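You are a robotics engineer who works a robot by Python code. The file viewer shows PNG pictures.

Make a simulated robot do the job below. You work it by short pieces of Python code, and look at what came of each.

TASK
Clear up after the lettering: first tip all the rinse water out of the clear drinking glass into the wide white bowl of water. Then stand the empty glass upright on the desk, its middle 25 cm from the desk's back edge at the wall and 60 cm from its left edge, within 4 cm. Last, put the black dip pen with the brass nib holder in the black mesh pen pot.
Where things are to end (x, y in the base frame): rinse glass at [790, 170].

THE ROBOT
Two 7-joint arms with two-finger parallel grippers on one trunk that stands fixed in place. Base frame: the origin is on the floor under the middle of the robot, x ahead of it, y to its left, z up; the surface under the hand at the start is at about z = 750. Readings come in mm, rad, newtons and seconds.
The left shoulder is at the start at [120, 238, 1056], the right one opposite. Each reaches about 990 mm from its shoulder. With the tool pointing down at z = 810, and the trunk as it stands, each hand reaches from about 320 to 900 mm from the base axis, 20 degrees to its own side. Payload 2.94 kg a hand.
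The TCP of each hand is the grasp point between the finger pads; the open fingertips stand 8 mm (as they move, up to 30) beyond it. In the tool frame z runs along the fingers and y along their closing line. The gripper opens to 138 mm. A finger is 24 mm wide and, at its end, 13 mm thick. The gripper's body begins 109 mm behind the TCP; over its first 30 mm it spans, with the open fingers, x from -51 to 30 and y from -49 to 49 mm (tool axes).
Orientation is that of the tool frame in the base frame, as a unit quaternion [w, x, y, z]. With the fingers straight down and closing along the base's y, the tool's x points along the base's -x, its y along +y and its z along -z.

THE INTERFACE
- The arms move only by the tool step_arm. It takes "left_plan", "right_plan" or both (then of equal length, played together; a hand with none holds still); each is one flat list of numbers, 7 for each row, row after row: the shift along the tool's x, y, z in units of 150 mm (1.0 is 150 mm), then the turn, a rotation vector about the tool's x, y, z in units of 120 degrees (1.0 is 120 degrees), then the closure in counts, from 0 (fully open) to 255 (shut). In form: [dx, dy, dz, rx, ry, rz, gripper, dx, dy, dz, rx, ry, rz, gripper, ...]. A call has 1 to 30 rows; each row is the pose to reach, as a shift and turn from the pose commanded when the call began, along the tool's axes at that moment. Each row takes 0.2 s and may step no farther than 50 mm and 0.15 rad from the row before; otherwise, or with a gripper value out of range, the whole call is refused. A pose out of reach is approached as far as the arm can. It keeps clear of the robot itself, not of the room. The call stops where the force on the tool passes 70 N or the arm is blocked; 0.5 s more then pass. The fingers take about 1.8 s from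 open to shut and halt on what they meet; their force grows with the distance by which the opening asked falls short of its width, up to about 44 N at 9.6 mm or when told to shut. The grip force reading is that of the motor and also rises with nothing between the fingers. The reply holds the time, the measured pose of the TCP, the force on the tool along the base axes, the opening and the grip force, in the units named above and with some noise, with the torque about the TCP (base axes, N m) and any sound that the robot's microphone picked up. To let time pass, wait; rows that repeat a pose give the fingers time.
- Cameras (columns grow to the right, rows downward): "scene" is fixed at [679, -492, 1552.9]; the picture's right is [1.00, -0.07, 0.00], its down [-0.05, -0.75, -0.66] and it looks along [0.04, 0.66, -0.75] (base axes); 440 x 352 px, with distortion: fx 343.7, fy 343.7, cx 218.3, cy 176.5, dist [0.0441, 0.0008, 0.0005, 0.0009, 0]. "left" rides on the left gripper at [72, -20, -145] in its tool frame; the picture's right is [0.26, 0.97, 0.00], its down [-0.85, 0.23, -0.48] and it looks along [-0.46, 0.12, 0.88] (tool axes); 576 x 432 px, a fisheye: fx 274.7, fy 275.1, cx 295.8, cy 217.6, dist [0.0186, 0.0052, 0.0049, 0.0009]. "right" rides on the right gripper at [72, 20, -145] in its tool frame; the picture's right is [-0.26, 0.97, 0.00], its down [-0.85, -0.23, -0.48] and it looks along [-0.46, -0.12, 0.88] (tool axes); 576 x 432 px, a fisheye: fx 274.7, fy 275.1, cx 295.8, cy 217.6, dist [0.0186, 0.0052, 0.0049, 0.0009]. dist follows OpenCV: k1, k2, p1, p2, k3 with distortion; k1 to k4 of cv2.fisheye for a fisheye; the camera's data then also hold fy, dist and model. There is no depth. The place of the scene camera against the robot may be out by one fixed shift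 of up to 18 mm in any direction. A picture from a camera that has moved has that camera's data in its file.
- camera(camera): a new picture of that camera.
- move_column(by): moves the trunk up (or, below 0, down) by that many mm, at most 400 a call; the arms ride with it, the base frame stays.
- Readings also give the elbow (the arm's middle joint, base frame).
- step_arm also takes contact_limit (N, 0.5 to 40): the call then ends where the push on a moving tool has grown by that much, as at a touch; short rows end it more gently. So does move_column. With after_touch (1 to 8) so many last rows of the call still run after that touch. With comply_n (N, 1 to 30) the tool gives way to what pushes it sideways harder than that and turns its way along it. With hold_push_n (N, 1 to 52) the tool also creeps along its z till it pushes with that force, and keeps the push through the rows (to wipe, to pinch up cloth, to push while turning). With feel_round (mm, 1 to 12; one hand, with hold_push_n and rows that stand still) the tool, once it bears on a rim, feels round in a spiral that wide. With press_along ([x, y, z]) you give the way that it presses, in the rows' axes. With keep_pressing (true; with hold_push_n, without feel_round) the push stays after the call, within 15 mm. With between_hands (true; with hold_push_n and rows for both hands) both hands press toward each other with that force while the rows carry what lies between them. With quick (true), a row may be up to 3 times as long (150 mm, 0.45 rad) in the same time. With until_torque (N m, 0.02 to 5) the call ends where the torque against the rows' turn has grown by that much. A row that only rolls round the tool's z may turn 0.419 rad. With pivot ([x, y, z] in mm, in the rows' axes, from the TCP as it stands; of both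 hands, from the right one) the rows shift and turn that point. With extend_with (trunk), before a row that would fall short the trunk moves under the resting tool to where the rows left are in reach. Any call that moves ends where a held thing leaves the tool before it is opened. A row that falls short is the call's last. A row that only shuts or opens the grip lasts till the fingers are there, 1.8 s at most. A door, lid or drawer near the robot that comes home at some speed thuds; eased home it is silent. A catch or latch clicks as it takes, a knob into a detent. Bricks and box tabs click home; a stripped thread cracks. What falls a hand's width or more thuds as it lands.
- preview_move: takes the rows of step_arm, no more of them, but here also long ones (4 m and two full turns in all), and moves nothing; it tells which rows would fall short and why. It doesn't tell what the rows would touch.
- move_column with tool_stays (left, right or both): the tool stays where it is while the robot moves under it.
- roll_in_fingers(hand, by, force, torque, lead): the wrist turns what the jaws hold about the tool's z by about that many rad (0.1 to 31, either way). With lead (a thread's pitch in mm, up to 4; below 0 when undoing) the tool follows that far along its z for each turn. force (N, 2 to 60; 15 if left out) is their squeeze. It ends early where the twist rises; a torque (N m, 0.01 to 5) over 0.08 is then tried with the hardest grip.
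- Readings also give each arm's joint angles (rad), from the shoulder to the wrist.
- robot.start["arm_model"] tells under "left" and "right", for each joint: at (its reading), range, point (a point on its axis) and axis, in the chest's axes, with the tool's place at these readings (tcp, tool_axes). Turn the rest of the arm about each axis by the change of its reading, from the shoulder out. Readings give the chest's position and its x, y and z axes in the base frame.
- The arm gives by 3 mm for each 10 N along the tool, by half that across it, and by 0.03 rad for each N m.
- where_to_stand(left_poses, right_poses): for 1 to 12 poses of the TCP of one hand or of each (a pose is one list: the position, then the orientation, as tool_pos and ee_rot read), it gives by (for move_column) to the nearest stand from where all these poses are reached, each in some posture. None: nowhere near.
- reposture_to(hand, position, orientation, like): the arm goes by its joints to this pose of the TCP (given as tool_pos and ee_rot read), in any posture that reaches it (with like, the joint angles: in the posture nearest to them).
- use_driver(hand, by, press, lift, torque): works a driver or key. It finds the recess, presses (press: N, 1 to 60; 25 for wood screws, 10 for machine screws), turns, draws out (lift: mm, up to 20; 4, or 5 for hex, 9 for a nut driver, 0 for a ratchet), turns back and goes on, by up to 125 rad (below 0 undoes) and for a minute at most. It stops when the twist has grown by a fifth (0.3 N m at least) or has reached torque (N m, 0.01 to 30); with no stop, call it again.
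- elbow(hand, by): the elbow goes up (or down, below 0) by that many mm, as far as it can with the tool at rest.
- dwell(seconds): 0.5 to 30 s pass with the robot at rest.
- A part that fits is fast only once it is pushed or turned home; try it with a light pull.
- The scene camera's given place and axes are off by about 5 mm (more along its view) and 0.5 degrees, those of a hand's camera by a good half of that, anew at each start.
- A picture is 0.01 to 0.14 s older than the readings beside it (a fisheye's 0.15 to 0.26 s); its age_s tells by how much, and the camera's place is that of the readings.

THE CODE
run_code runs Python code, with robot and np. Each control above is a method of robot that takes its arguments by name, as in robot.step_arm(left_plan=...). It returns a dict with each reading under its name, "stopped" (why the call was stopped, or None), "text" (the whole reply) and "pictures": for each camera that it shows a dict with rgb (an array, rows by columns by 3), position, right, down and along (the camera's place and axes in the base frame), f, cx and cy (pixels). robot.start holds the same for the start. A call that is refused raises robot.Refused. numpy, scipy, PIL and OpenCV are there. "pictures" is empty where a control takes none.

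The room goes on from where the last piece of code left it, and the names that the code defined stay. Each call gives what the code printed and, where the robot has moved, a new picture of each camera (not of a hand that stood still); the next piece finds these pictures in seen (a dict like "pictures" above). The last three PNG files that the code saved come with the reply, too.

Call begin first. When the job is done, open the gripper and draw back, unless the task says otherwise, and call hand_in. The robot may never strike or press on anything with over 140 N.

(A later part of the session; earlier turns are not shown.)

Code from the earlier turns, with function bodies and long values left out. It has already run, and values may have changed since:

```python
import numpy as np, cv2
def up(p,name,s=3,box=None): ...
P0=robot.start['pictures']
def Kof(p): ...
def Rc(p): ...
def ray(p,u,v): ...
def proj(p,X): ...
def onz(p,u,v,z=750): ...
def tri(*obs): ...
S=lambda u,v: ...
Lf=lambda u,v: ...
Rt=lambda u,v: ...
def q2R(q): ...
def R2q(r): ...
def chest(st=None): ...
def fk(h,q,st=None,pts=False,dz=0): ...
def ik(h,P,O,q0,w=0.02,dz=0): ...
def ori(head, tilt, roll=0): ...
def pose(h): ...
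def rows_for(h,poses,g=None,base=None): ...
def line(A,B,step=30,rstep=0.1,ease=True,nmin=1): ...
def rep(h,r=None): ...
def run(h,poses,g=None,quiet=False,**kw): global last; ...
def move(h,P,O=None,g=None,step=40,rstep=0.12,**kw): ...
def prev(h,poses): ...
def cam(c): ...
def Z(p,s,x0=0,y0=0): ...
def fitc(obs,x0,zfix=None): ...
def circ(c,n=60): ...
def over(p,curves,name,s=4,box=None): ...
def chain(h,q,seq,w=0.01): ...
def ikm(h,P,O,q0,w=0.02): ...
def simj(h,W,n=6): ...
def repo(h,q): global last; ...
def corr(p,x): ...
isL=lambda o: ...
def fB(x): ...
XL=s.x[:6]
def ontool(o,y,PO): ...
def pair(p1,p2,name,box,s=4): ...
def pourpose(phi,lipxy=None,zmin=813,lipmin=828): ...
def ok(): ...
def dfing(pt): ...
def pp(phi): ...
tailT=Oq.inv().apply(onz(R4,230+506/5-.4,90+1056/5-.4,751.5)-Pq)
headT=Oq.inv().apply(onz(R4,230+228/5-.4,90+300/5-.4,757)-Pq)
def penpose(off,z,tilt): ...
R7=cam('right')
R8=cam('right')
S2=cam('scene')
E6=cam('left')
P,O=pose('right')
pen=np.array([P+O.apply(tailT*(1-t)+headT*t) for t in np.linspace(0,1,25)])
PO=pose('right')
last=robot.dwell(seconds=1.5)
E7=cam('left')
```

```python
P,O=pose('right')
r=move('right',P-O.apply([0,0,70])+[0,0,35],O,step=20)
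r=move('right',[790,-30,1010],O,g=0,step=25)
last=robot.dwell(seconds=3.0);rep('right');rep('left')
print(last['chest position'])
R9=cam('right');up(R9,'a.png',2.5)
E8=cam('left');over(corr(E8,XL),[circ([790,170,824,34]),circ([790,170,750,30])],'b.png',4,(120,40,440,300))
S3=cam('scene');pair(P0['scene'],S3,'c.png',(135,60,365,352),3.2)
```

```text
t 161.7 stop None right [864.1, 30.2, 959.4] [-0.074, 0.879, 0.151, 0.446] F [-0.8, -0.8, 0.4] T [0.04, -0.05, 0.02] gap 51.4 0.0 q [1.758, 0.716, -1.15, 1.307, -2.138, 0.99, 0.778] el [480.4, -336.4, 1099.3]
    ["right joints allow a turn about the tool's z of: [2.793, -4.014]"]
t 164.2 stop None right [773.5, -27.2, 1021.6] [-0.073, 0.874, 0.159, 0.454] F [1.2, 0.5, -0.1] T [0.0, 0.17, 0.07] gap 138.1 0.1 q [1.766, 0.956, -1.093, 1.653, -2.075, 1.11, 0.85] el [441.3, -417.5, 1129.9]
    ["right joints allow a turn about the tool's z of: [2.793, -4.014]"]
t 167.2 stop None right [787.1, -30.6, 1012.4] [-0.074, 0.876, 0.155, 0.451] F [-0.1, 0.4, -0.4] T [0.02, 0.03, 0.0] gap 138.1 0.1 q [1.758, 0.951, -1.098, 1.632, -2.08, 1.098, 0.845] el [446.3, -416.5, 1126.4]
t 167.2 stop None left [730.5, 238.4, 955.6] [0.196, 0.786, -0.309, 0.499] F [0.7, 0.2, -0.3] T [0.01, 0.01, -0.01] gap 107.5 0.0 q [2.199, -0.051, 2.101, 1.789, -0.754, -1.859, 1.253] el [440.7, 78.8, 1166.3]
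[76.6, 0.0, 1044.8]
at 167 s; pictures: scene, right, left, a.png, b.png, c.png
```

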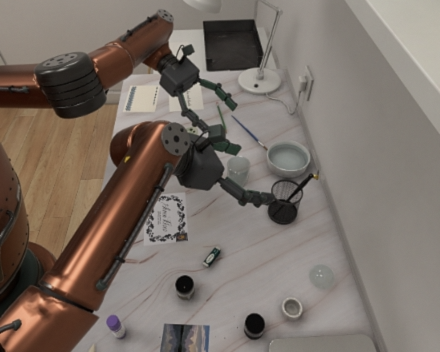

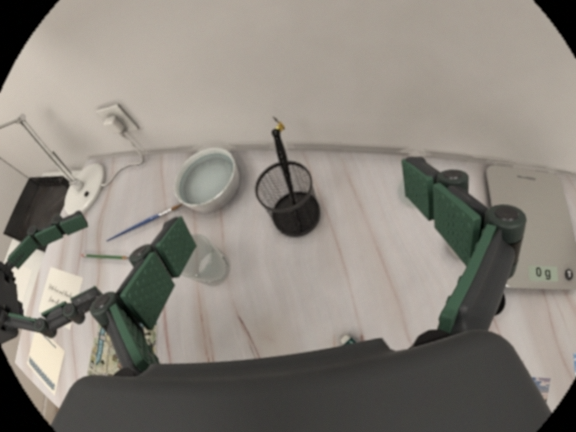

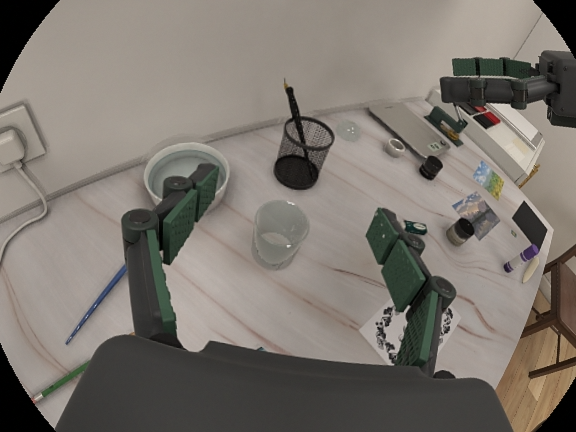

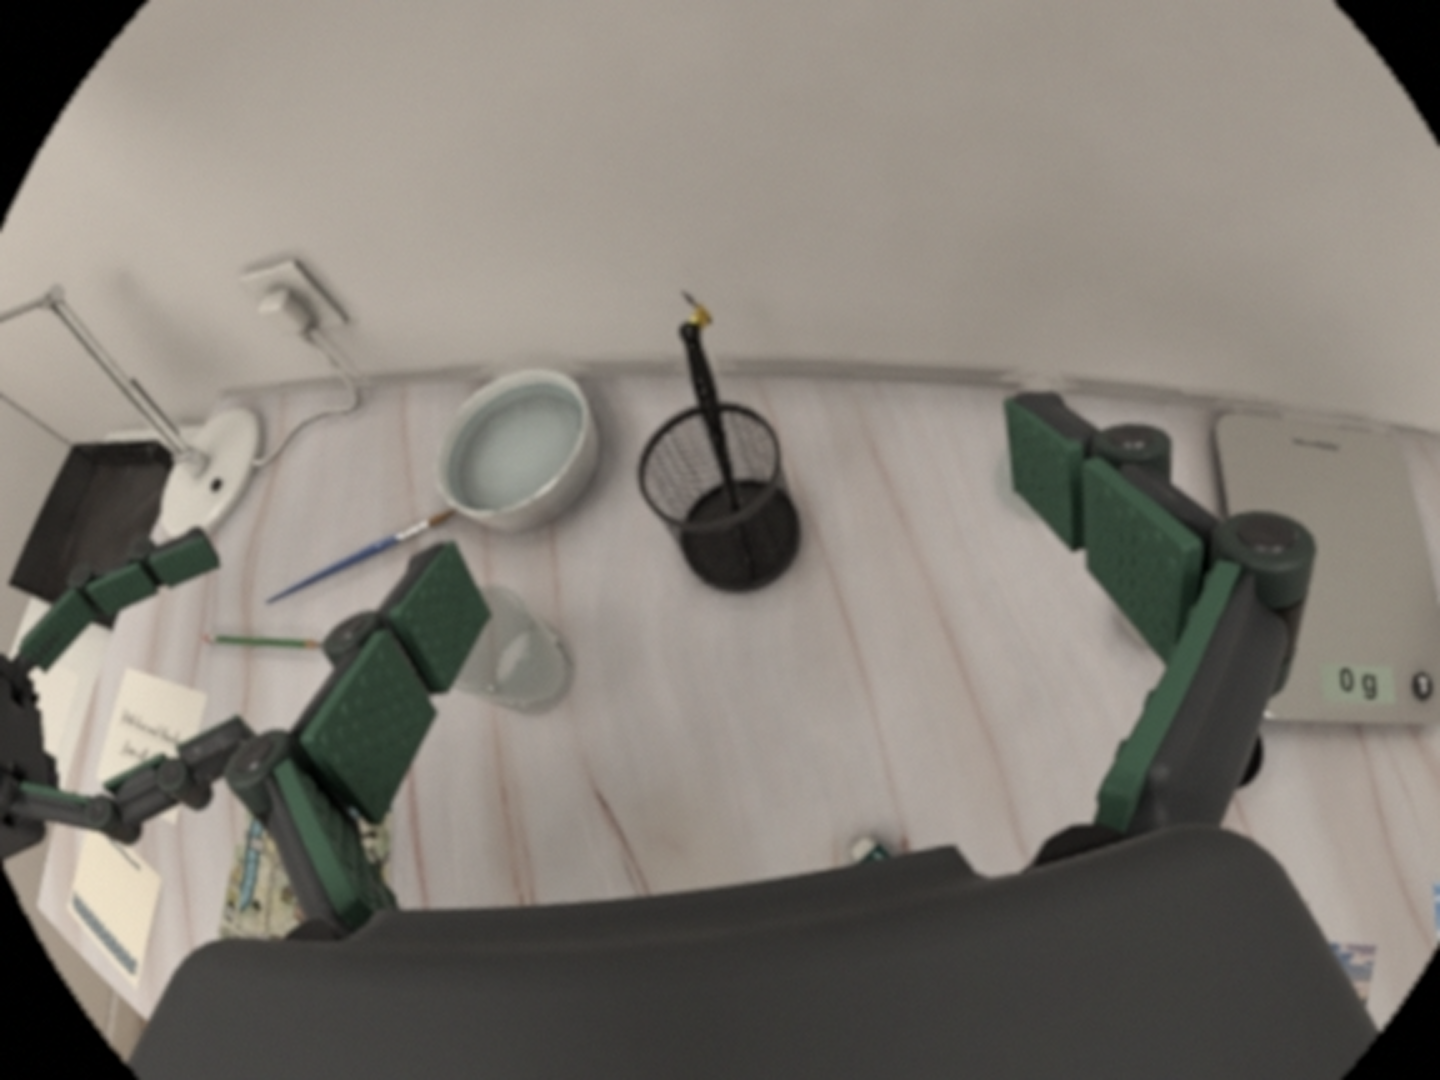

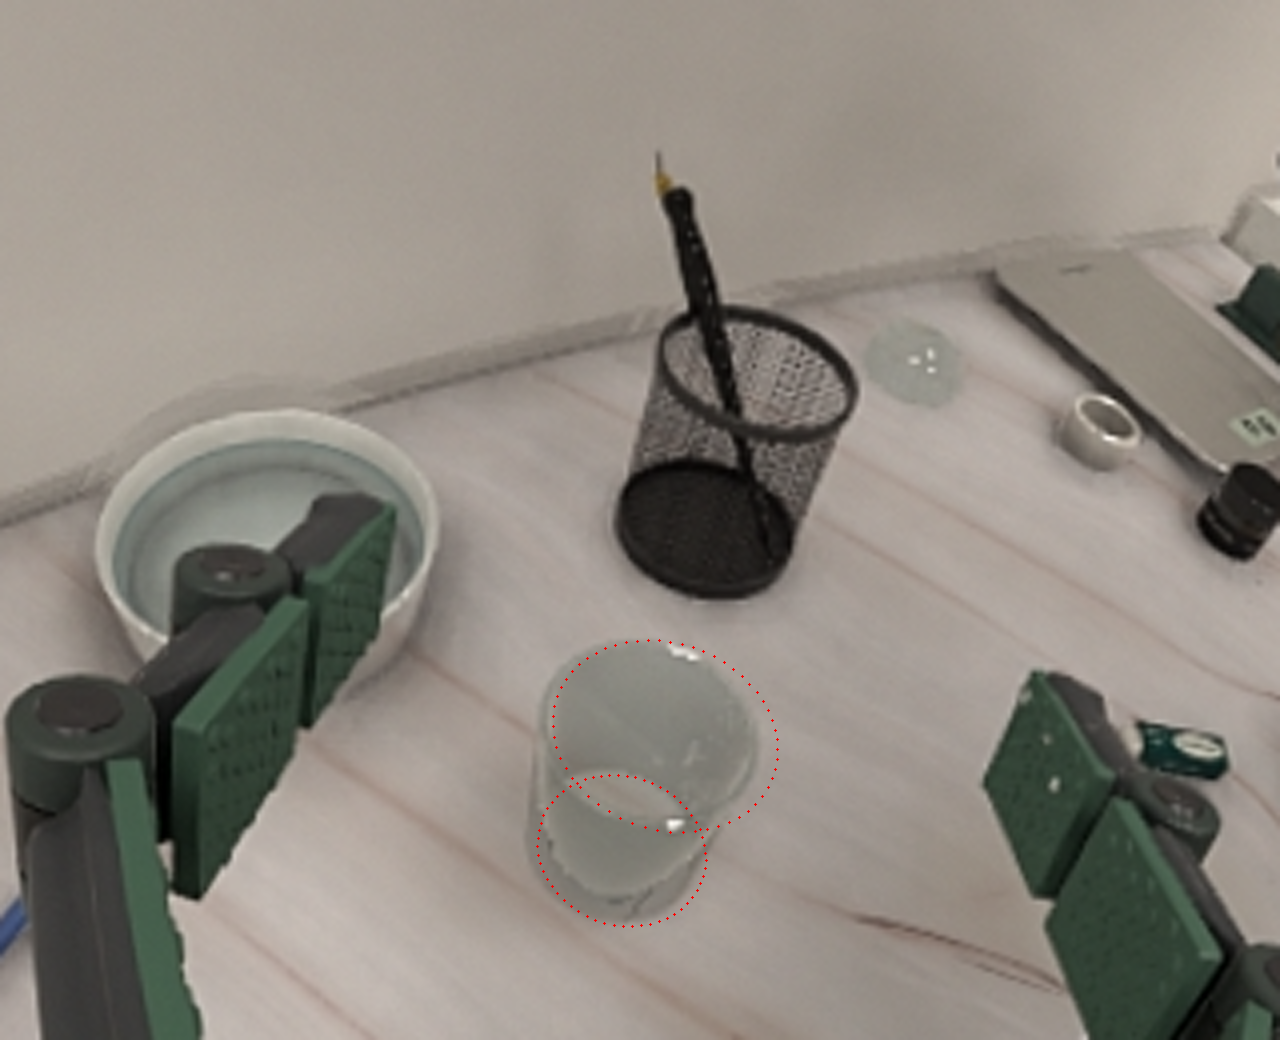

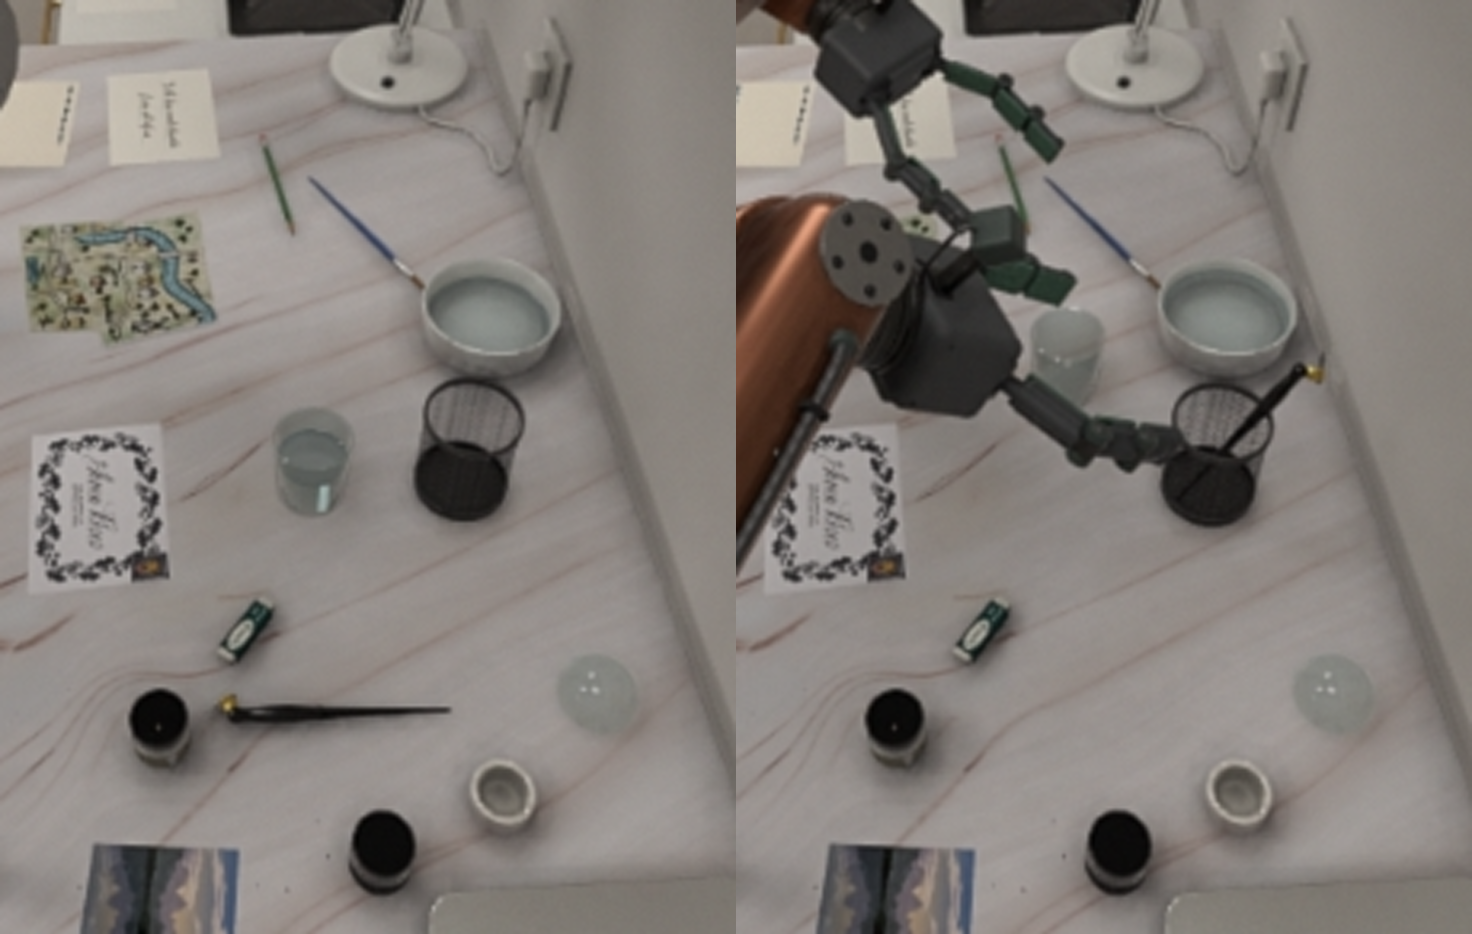

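```python
r=move('right',[680,-170,1060],ori(10,45,0),g=0,step=30)
r=move('left',[700,260,1010],ori(-40,32),g=0,step=20)
last=robot.dwell(seconds=3.0);rep('left');rep('right')
E9=cam('left');over(corr(E9,XL),[circ([790,170,824,34]),circ([790,170,750,30])],'b.png',4,(120,40,440,300))
S4=cam('scene');pair(P0['scene'],S4,'c.png',(135,60,365,352),3.2)
```

```text
t 169.9 stop None right [675.1, -170.4, 1061.9] [-0.034, 0.918, 0.079, 0.386] F [-0.9, 0.2, 0.3] T [0.01, -0.03, -0.01] gap 138.1 0.1 q [1.792, 1.312, -1.011, 1.901, -1.799, 1.347, 0.89] el [355.0, -510.6, 1168.2]
    ["right joints allow a turn about the tool's z of: [2.094, -3.84]"]
t 171.5 stop None left [699.3, 259.4, 1011.8] [0.168, 0.82, -0.3, 0.458] F [-0.1, 0.0, -0.3] T [0.0, -0.01, 0.0] gap 137.4 0.1 q [2.313, -0.031, 2.044, 1.803, -0.969, -1.829, 1.314] el [423.2, 78.9, 1213.8]
    ["left joints allow a turn about the tool's z of: [4.363, -1.745]"]
t 174.5 stop None left [699.8, 259.4, 1011.6] [0.168, 0.82, -0.3, 0.458] F [-0.3, 0.5, -0.8] T [0.01, 0.05, 0.02] gap 137.4 0.1 q [2.313, -0.031, 2.044, 1.803, -0.969, -1.829, 1.314] el [423.2, 78.9, 1213.8]
t 174.5 stop None right [675.1, -171.0, 1062.6] [-0.034, 0.919, 0.079, 0.386] F [0.0, 0.8, -0.2] T [-0.02, -0.01, -0.01] gap 138.1 0.1 q [1.772, 1.306, -1.0, 1.899, -1.808, 1.347, 0.888] el [354.4, -511.1, 1164.9]
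at 175 s; pictures: scene, right, left, b.png, c.png
```

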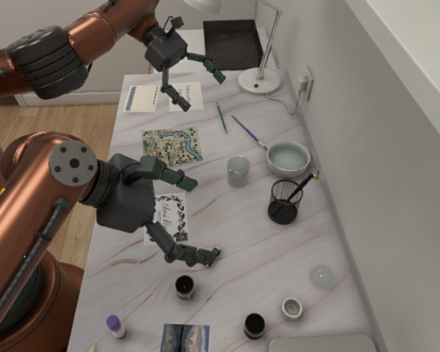

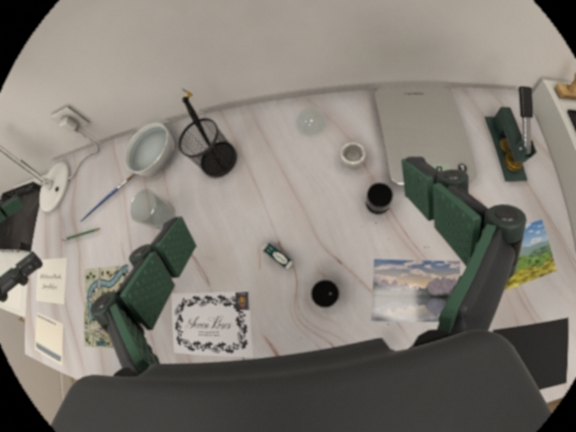

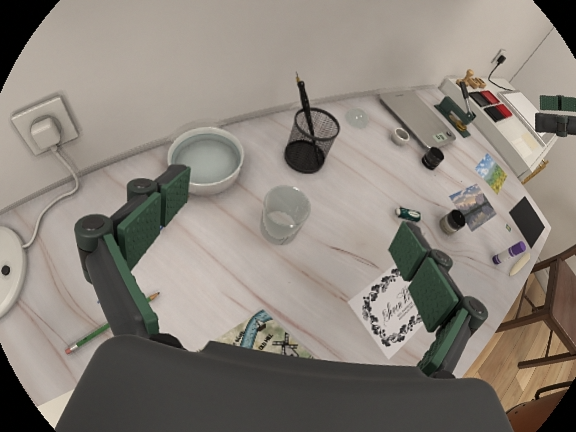

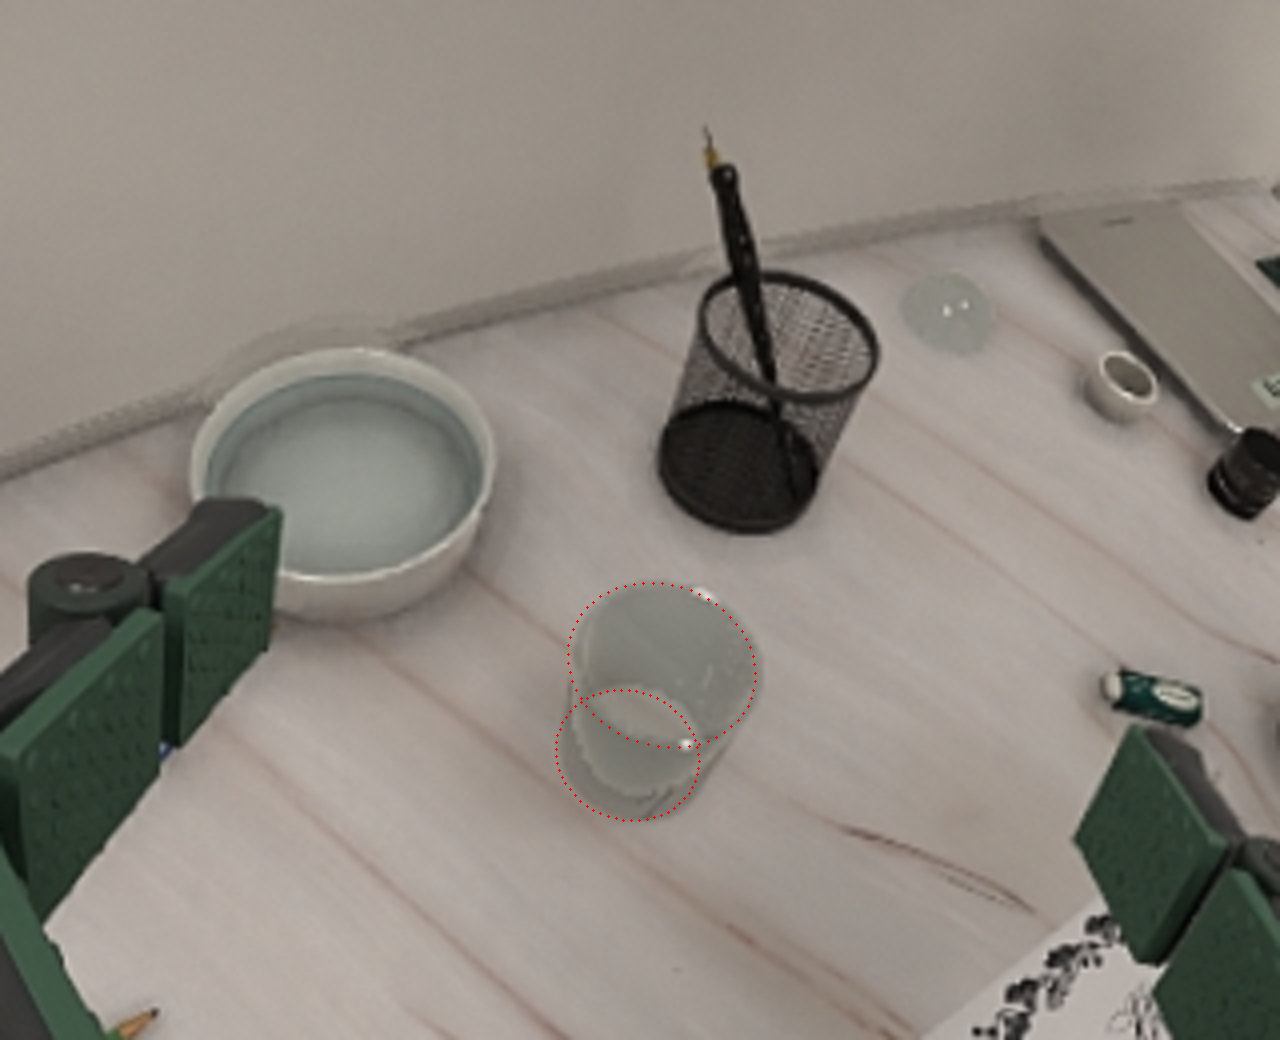

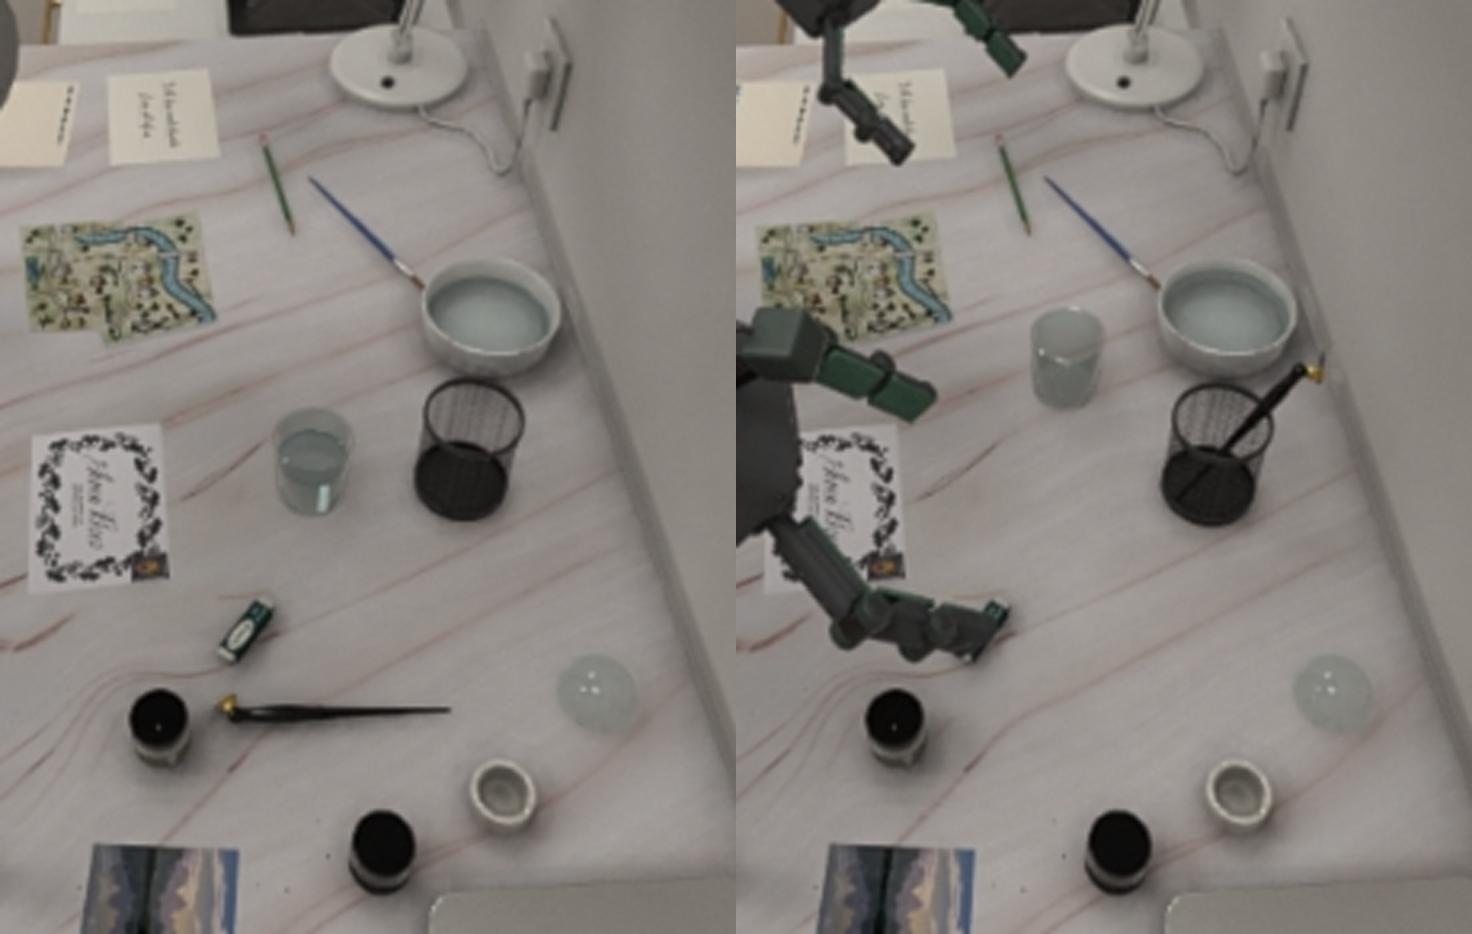

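Request:
hand_in()

```text
Handed in.
```

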